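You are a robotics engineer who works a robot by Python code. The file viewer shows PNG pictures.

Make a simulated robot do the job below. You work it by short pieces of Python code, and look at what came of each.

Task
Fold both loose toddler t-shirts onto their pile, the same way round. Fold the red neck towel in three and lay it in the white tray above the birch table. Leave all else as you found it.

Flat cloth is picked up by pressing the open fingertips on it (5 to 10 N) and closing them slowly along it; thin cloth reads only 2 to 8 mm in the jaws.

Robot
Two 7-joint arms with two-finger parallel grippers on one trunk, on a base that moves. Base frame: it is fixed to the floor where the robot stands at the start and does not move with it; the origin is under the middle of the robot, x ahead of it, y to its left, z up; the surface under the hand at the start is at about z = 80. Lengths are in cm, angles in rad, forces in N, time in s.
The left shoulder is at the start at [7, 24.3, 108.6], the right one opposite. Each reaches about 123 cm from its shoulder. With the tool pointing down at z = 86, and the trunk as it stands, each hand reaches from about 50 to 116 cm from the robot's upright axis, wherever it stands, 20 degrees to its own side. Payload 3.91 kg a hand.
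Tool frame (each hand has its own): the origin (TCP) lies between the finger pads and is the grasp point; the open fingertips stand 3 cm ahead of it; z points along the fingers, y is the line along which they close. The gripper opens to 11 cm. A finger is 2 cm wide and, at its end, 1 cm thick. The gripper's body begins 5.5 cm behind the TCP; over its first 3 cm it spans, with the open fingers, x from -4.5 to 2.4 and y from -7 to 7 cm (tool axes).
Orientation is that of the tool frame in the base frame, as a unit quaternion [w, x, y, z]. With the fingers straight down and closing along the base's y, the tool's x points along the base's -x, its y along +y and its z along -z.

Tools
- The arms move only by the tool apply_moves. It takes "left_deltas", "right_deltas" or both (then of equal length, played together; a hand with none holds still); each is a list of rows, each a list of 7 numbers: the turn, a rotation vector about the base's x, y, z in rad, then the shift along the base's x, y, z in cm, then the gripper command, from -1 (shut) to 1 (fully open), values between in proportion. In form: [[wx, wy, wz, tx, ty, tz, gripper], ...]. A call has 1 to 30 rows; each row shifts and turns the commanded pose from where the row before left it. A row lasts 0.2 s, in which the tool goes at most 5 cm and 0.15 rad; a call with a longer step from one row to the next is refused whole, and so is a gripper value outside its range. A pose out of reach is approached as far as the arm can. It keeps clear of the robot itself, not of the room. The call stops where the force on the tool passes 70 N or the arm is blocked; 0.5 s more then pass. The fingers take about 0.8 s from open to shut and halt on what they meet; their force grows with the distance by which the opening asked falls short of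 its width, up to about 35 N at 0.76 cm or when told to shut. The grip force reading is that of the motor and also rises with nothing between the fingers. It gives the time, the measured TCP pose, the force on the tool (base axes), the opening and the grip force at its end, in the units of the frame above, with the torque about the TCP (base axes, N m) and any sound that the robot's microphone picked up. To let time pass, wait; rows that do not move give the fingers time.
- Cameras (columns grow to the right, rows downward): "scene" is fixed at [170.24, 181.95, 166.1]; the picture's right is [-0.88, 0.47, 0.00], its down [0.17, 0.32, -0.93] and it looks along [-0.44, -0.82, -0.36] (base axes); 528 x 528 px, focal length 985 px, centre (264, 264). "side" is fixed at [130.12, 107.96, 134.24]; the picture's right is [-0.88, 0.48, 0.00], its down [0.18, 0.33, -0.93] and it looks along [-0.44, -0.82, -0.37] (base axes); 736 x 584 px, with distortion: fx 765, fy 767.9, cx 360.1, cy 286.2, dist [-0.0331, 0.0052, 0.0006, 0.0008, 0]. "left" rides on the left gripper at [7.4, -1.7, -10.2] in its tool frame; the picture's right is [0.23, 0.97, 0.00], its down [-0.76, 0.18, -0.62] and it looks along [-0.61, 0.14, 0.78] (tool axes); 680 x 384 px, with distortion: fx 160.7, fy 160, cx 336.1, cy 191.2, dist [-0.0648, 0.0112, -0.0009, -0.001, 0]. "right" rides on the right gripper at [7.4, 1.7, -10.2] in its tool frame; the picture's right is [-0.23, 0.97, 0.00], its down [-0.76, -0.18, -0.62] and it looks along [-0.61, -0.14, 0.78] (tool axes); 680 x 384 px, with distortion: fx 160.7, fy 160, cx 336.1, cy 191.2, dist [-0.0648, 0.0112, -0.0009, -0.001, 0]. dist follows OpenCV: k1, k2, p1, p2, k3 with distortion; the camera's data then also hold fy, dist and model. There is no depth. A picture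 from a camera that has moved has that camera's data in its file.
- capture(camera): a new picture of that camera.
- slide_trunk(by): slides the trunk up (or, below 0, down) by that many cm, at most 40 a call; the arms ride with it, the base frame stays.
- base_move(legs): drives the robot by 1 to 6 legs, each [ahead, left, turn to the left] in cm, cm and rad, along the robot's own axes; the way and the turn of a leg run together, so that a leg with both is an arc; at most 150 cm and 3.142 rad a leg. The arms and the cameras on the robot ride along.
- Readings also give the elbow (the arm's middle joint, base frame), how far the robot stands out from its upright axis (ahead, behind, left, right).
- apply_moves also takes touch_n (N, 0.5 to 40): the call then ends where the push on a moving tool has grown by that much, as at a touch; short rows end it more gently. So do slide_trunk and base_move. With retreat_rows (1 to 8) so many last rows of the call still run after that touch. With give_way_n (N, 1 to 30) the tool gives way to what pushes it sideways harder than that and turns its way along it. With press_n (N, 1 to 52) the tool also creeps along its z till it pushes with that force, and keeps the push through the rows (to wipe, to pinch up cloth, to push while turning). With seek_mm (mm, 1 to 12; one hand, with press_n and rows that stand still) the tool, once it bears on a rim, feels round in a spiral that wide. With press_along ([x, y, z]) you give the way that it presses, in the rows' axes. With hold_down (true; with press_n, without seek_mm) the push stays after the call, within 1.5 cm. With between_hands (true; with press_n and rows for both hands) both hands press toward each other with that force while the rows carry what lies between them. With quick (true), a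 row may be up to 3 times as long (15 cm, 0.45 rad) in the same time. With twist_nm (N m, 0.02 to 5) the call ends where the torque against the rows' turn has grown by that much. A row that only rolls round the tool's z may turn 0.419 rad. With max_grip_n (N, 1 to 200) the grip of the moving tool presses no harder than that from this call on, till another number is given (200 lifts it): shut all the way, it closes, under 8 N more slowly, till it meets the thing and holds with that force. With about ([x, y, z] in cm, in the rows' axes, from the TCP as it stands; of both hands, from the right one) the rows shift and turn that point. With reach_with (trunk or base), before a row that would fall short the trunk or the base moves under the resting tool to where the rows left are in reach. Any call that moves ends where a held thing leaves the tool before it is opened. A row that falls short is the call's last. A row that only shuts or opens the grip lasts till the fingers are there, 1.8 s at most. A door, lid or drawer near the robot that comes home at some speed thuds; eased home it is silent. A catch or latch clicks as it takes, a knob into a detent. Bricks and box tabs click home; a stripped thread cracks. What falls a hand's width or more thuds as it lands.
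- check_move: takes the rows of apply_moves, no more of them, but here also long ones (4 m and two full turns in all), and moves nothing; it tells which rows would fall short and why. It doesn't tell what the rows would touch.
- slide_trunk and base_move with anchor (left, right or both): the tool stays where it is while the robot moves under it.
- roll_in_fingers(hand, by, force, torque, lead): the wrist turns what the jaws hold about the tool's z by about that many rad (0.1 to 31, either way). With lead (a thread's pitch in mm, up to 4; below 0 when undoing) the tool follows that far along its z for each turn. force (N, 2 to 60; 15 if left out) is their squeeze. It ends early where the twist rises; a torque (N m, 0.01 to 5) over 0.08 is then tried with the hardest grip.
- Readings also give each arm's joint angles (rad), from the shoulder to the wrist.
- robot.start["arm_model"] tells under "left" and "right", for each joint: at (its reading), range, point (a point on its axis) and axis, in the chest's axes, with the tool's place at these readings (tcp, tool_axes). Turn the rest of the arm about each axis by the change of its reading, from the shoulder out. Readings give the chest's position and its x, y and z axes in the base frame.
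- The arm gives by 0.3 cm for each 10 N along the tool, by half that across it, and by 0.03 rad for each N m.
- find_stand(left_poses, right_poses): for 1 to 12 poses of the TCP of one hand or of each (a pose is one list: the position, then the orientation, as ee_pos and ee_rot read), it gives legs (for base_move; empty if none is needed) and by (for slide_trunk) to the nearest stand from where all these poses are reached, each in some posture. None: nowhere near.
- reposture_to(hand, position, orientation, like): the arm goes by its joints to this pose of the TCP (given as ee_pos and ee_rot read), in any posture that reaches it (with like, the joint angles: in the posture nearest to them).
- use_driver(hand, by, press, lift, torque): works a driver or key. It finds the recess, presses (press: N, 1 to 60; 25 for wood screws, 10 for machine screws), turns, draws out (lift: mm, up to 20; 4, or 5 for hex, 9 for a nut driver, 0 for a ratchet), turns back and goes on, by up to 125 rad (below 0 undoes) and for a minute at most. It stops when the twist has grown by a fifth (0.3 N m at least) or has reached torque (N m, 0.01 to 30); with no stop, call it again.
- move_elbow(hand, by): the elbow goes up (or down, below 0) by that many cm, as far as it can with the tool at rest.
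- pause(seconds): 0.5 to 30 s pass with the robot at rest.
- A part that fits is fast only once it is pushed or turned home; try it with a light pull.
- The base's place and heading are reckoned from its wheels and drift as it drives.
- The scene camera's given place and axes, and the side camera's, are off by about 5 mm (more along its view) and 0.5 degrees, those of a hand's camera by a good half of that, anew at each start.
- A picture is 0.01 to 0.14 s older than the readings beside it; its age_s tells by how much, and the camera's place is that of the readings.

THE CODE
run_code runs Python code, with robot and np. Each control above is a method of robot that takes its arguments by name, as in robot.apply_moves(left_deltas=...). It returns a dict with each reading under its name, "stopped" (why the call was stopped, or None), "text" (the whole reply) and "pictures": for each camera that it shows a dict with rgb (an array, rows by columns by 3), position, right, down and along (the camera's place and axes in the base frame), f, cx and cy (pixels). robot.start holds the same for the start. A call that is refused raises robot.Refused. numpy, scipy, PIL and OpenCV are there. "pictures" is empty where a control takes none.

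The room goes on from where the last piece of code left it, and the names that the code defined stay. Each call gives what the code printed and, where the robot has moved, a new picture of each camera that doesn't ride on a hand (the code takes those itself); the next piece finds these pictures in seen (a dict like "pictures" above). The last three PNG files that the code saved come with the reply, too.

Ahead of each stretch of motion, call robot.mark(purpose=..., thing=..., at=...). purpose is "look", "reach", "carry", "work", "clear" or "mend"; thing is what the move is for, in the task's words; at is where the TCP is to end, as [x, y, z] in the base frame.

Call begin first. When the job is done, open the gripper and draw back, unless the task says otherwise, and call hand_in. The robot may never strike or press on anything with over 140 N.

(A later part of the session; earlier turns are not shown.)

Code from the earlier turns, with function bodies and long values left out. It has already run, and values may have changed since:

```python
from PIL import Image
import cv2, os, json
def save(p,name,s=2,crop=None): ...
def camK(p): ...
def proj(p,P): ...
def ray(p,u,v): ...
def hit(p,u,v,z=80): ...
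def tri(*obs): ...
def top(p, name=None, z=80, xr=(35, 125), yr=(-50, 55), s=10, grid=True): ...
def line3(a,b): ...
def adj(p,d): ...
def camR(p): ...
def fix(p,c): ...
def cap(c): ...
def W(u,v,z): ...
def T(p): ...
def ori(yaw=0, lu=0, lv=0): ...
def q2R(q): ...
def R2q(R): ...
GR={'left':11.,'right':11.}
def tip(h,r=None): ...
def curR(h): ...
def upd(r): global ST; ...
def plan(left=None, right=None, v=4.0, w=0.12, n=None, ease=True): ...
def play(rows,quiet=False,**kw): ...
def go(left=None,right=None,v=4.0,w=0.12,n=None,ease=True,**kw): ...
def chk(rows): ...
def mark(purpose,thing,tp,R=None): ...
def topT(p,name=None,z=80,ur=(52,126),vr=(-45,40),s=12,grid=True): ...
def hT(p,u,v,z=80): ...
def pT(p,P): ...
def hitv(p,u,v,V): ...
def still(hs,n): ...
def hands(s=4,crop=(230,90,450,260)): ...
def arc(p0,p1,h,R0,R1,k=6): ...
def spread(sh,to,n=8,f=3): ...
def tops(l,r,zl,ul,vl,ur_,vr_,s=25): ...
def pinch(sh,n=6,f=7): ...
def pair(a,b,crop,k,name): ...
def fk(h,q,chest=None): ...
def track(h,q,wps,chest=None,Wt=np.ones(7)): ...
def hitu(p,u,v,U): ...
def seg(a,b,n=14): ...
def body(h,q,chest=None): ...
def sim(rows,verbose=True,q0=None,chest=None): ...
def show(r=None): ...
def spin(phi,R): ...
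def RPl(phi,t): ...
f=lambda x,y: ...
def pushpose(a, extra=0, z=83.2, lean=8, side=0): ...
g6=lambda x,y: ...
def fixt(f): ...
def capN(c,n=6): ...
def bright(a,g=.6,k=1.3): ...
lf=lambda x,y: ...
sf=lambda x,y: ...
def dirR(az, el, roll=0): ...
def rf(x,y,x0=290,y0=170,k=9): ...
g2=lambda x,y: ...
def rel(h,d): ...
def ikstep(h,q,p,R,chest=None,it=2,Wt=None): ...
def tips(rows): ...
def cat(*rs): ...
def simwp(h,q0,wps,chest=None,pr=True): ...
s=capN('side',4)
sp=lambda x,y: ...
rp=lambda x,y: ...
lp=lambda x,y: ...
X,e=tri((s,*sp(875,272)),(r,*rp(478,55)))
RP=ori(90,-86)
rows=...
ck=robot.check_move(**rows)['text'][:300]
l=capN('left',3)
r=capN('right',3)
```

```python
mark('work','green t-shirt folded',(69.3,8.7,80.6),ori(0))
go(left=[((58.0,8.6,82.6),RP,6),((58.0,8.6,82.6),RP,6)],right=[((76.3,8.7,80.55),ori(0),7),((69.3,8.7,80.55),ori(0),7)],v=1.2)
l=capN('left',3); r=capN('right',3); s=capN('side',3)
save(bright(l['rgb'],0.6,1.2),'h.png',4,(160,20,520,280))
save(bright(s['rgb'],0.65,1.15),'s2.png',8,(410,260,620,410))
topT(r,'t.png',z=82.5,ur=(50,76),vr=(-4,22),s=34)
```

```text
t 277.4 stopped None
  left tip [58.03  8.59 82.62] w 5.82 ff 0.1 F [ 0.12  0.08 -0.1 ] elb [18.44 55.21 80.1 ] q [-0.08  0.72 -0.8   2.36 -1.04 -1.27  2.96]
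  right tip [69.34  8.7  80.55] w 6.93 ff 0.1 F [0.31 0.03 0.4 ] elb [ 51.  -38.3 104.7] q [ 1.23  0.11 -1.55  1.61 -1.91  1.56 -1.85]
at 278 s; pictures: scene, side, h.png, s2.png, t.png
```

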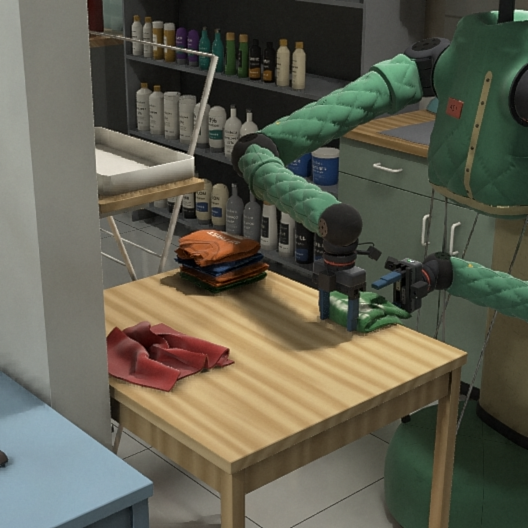

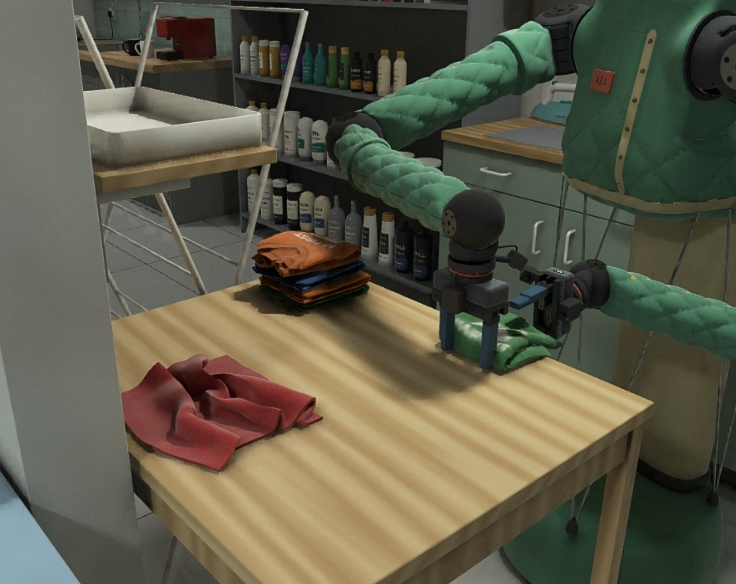

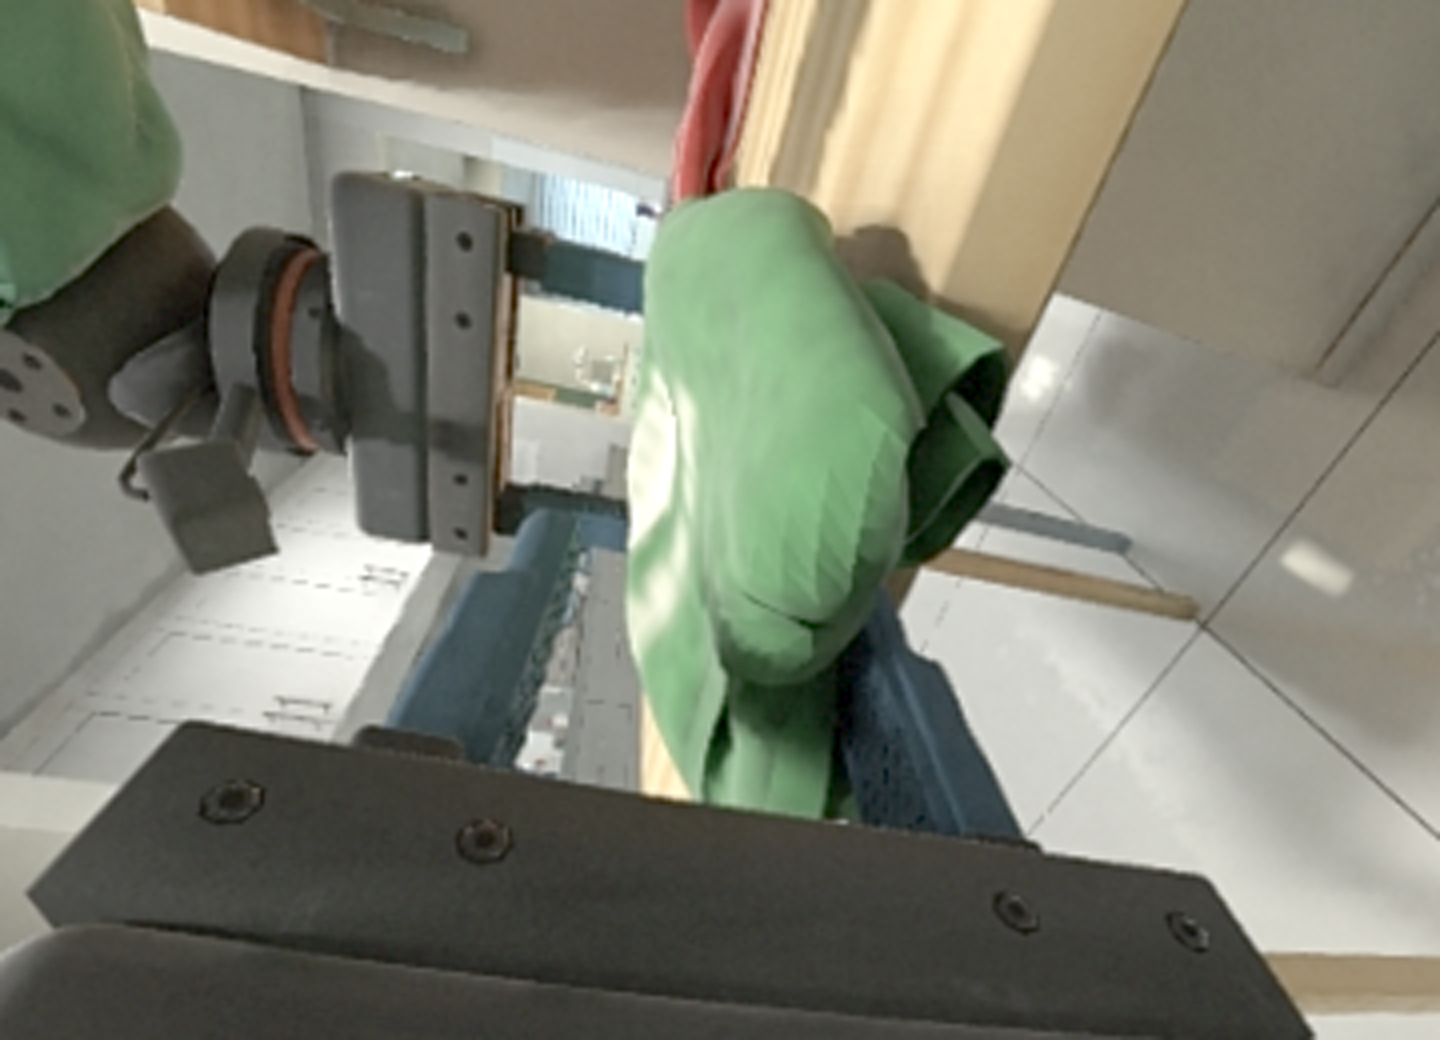

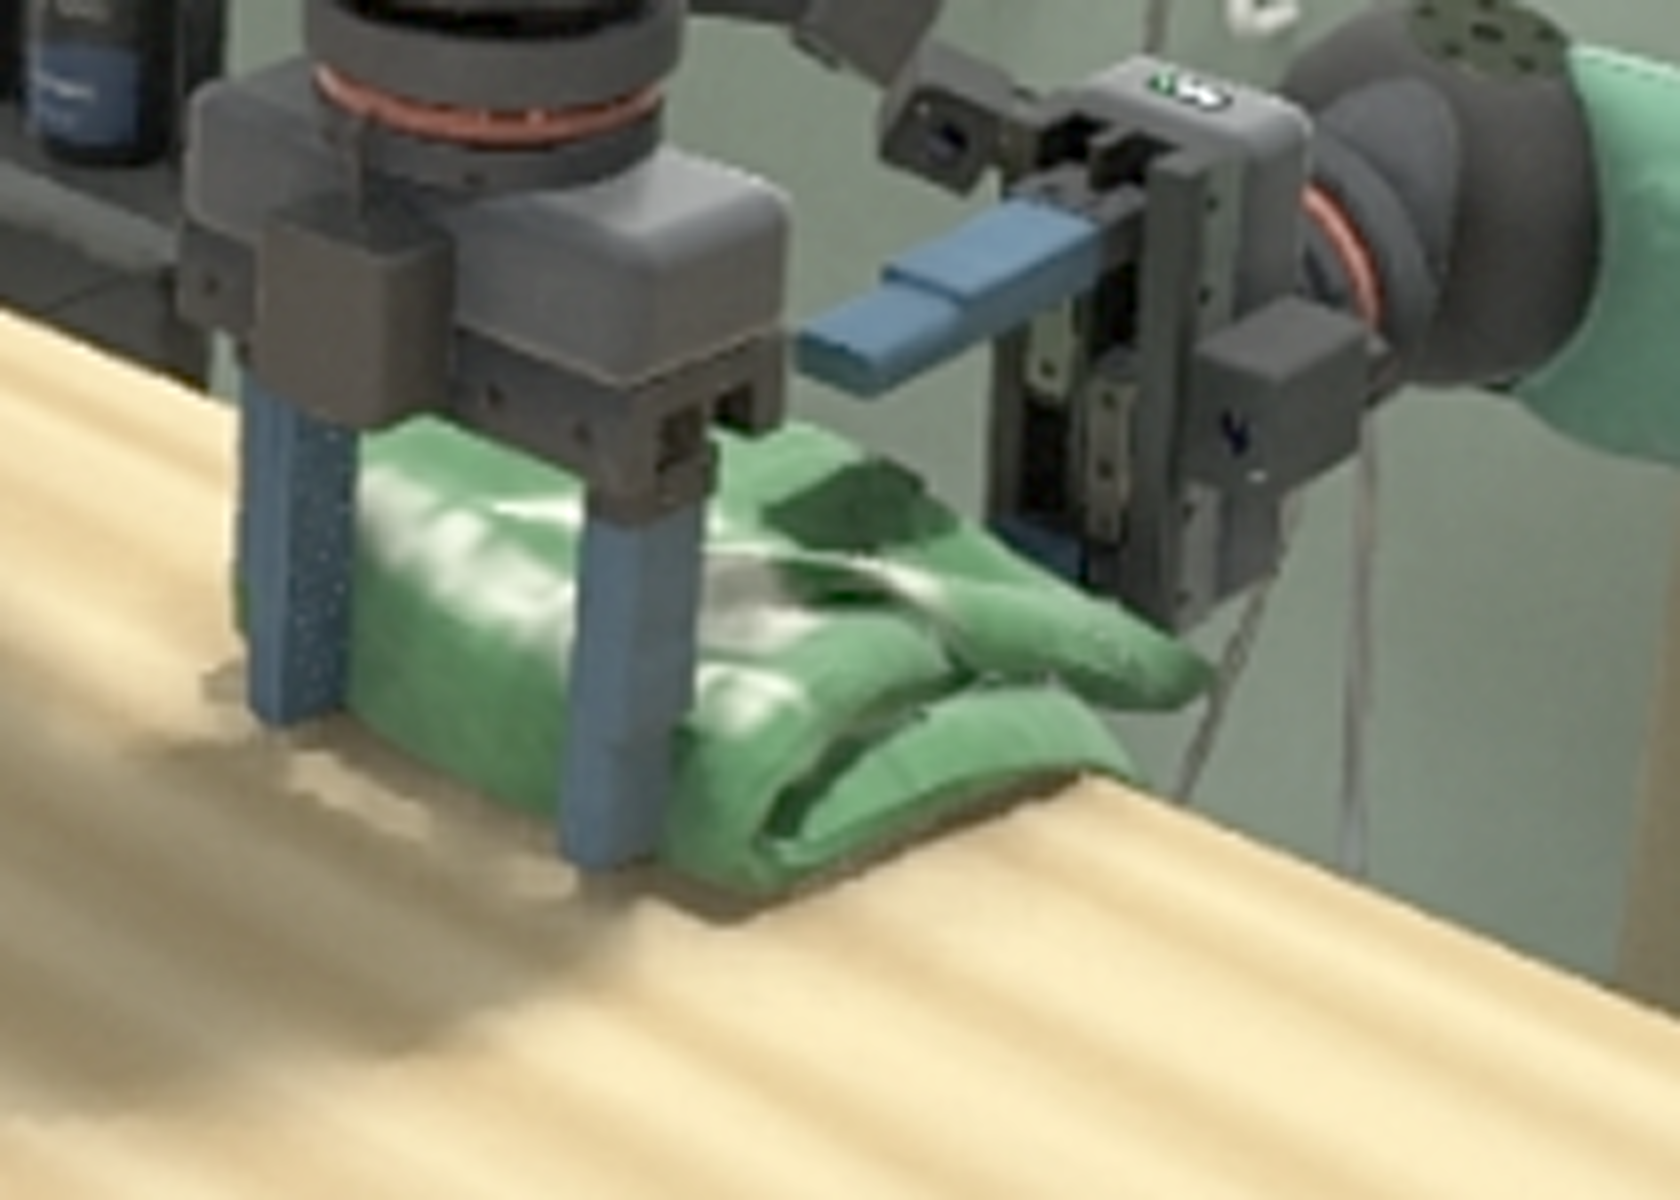

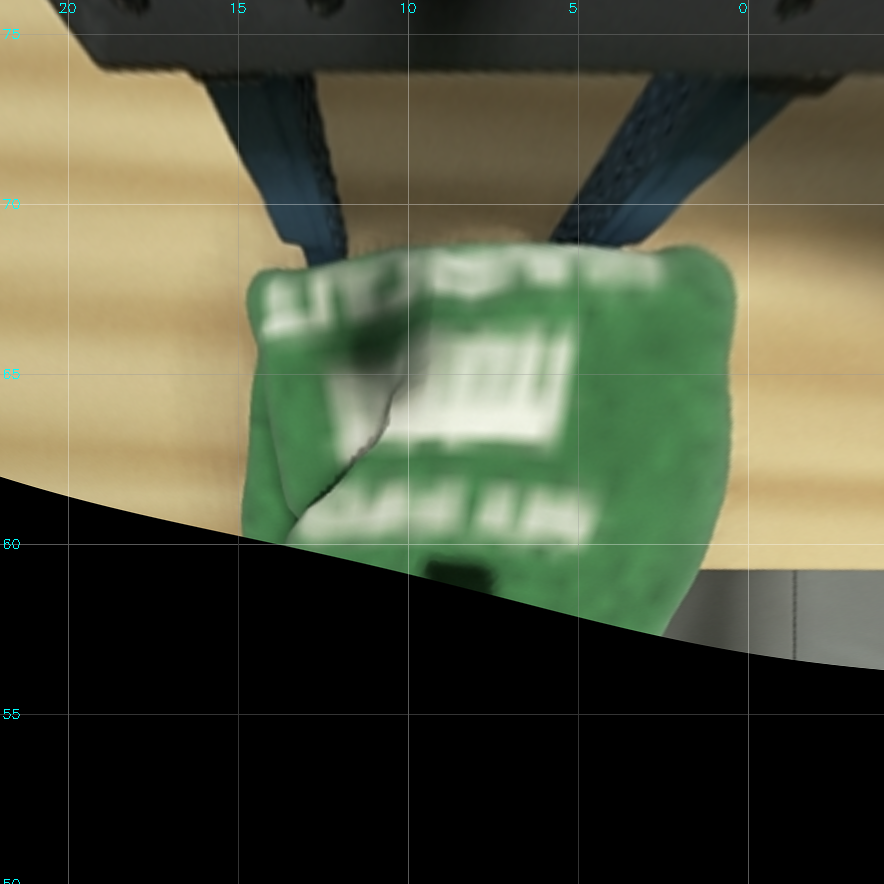

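```python
l=capN('left',8); s=capN('side',8)
im=bright(l['rgb'],0.5,1.3).copy()
def draw(p,img,crop,k,pts,name):
    a=cv2.resize(img[crop[1]:crop[3],crop[0]:crop[2]],None,fx=k,fy=k,interpolation=cv2.INTER_CUBIC)
    for P,col in pts:
        x,y=pT(p,P);cv2.circle(a,(int((x-crop[0]+.5)*k),int((y-crop[1]+.5)*k)),5,col,-1)
    Image.fromarray(a).save(name)
pts=[((u,2.5,80),(255,0,0)) for u in(58.5,57,55.5,54,52.5)]+[((u,7.6,79.8),(255,255,0)) for u in(58,56.5,55,53.5)]+[((u,15.3,80),(0,255,255)) for u in(58.5,57,55.5,54,52.5)]
draw(l,im,(300,50,450,250),8,pts,'h.png')
draw(s,bright(s['rgb'],0.6,1.2),(480,295,590,385),14,pts,'s2.png')
print(T(l['position']))
```

```text
[45.49  1.55 85.12]
at 278 s; pictures: h.png, s2.png
```

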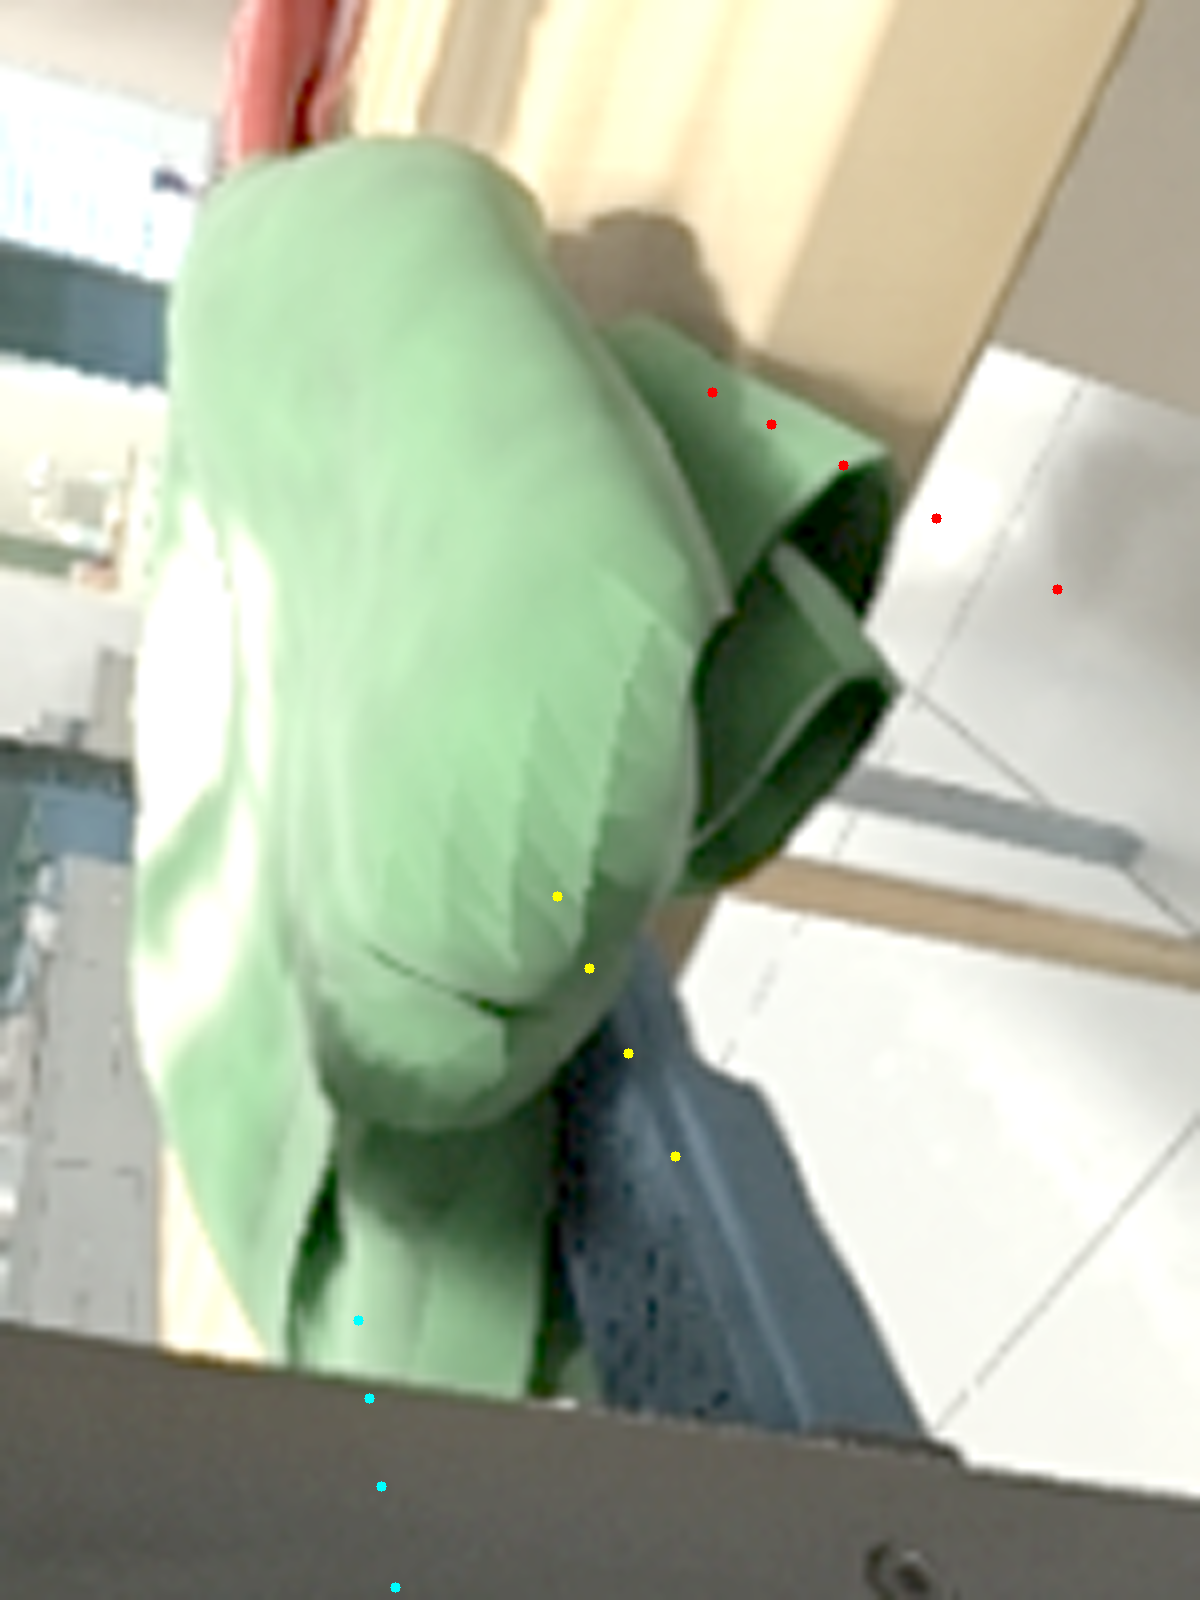

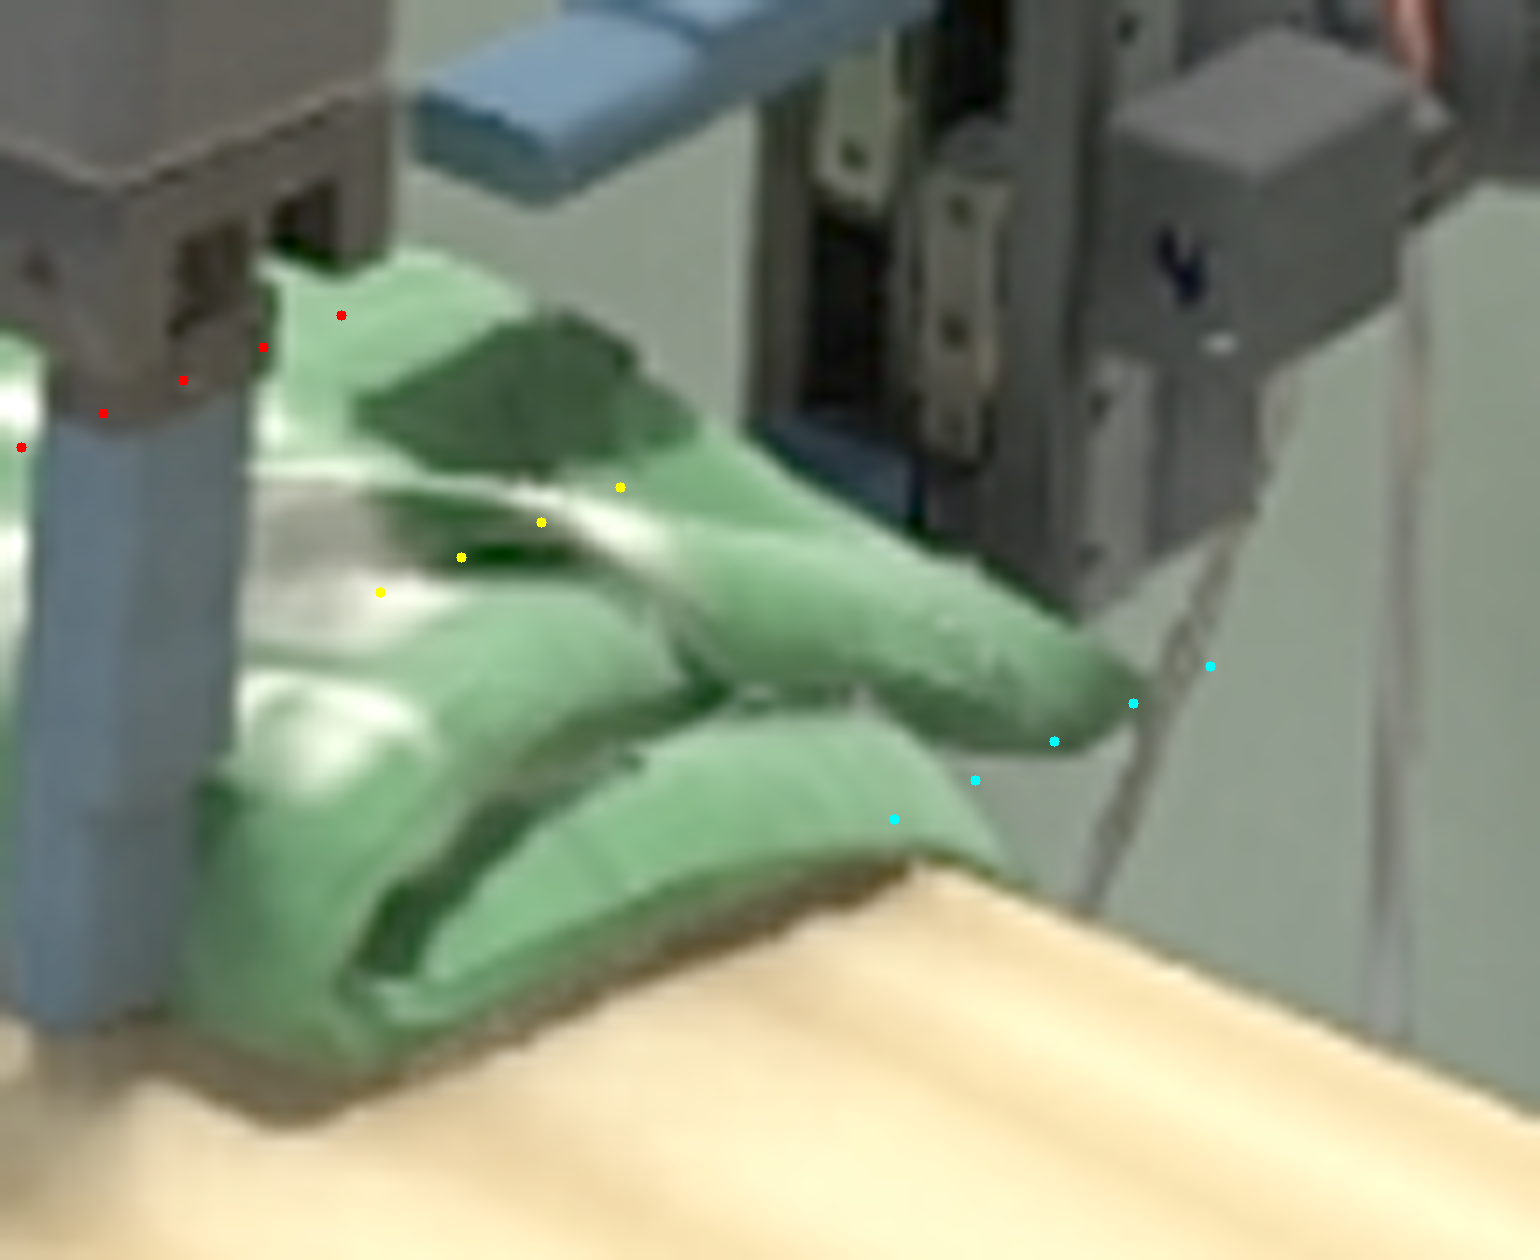

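```python
print(tip('left'),tip('right'),GR)
```

```text
[58.03  8.59 82.62] [69.34  8.7  80.55] {'left': 6.0, 'right': 7.0}
at 278 s; pictures: none, as the robot has not moved
```

```python
ps=capN('side',4); pc=capN('scene',4)
save(ps,'s.png',2)
save(pc,'c.png',2)
hands(2,None)
print(pT(ps,(58.5,8.5,80)),pT(pc,(58.5,8.5,80)))
```

```text
Traceback (most recent call last):
  File "code134", line 4, in <module>
    hands(2,None)
    ~~~~~^^^^^^^^
  File "code10", line 14, in hands
    Image.fromarray(np.hstack([f(l),f(r)])).save('h.png');return l,r
                               ~^^^
  File "code10", line 13, in <lambda>
    f=lambda p:cv2.resize(p['rgb'][crop[1]:crop[3],crop[0]:crop[2]],None,fx=s,fy=s,interpolation=cv2.INTER_CUBIC)
                                   ~~~~^^^
TypeError: 'NoneType' object is not subscriptable
at 278 s; pictures: s.png, c.png
```

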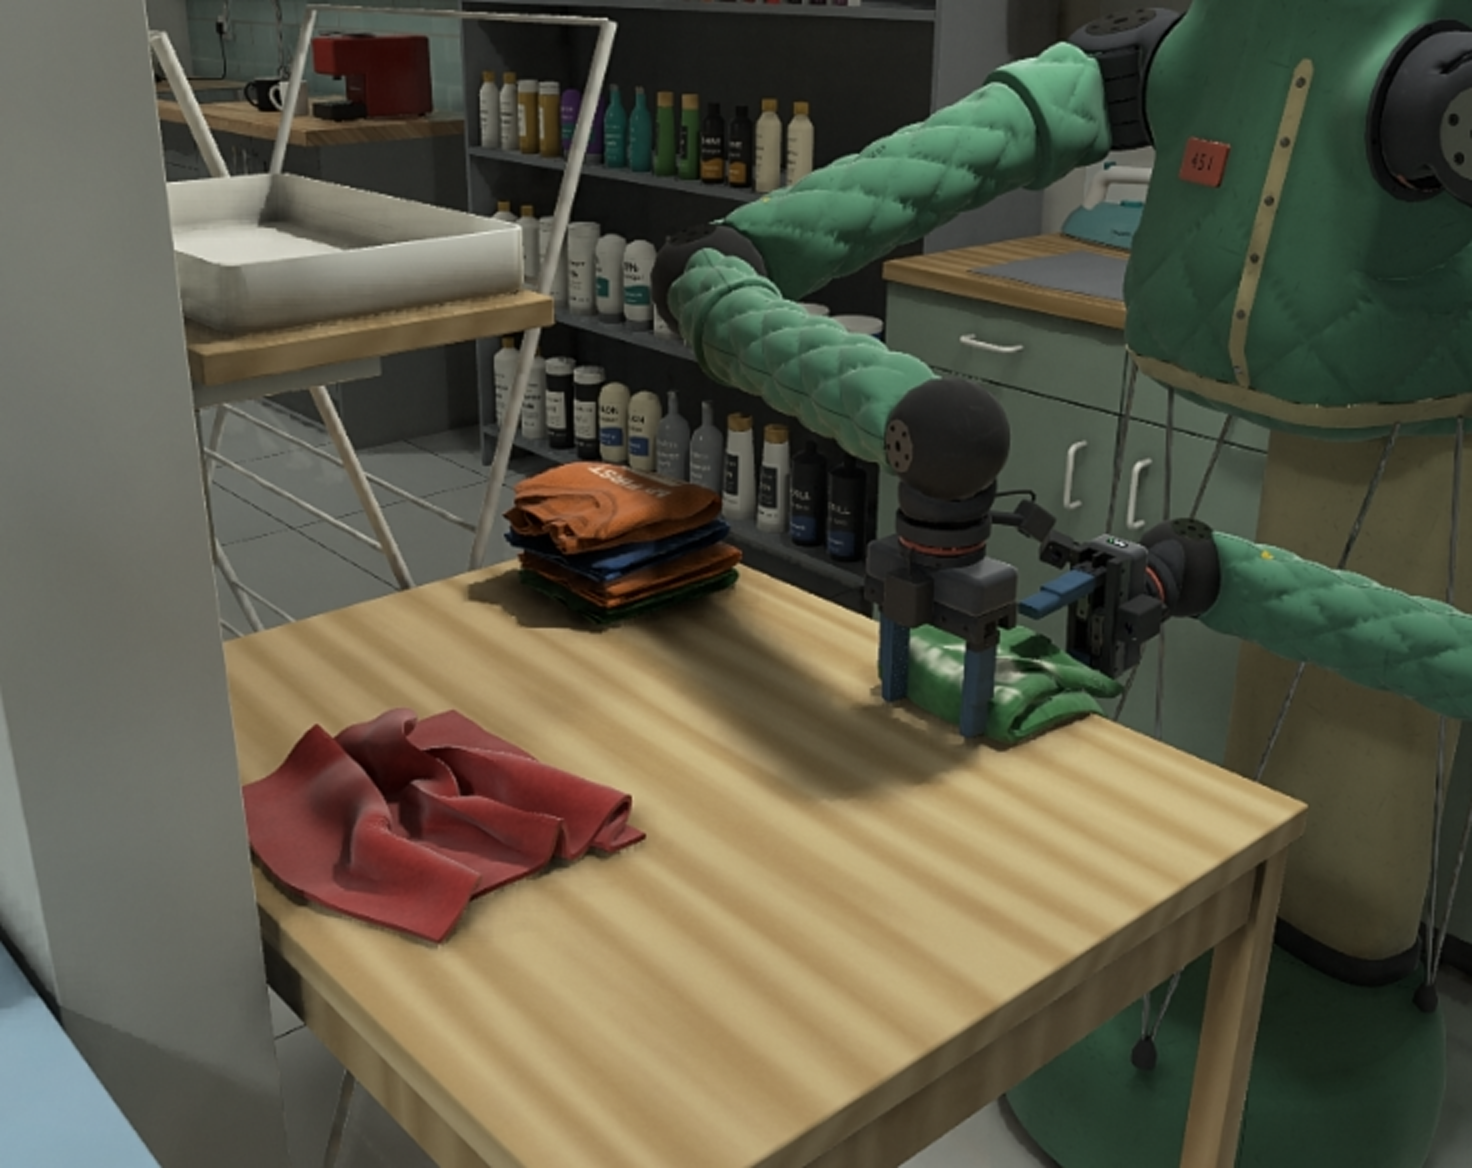

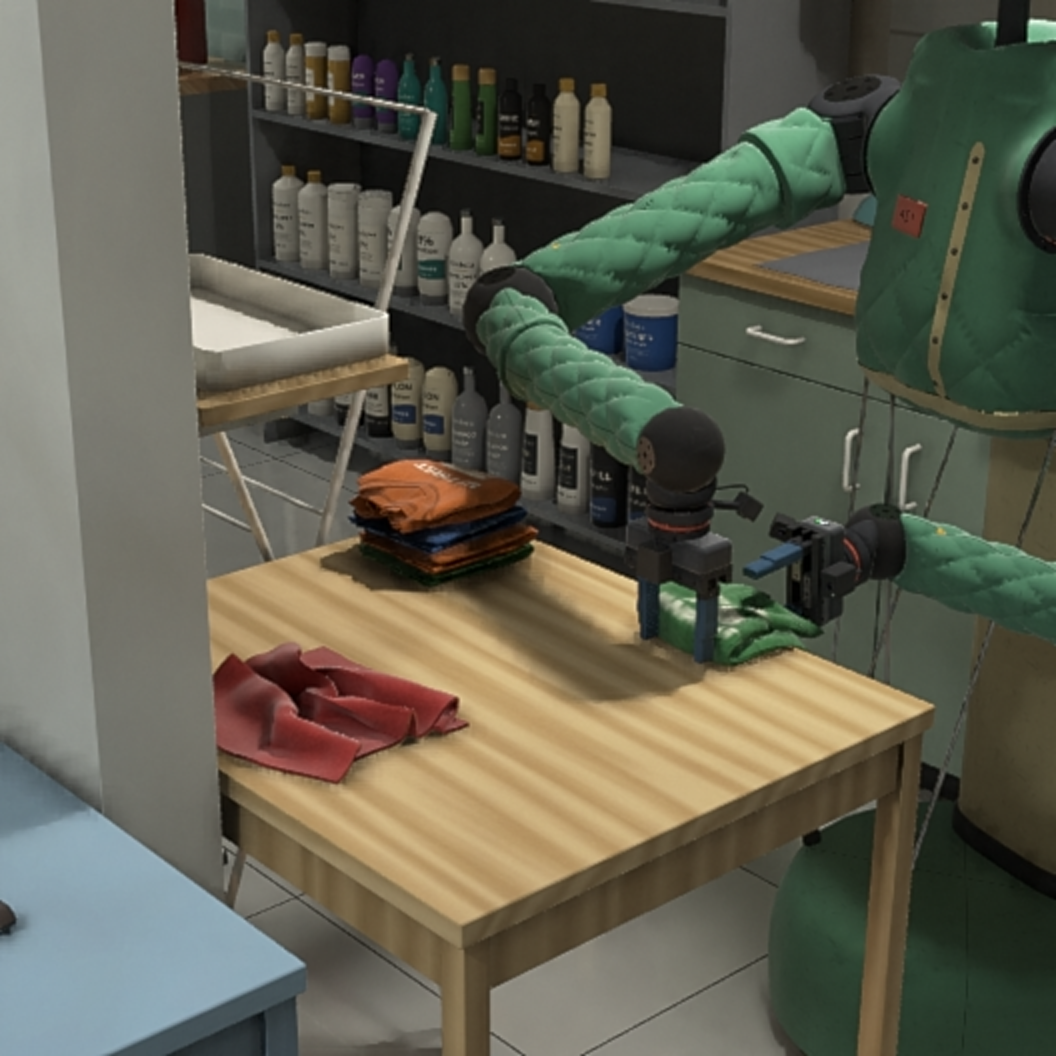

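```python
l=capN('left',6); r=capN('right',6)
save(bright(l['rgb'],.7,1),'l.png',6,(200,60,500,300))
save(bright(r['rgb'],.7,1),'r.png',6,(200,120,500,384))
save(bright(ps['rgb'],.8,1),'s.png',9,(420,250,620,400))
print(T(l['position']),T(r['position']))
```

```text
[45.49  1.55 85.12] [62.08 10.31 93.66]
at 278 s; pictures: l.png, r.png, s.png
```

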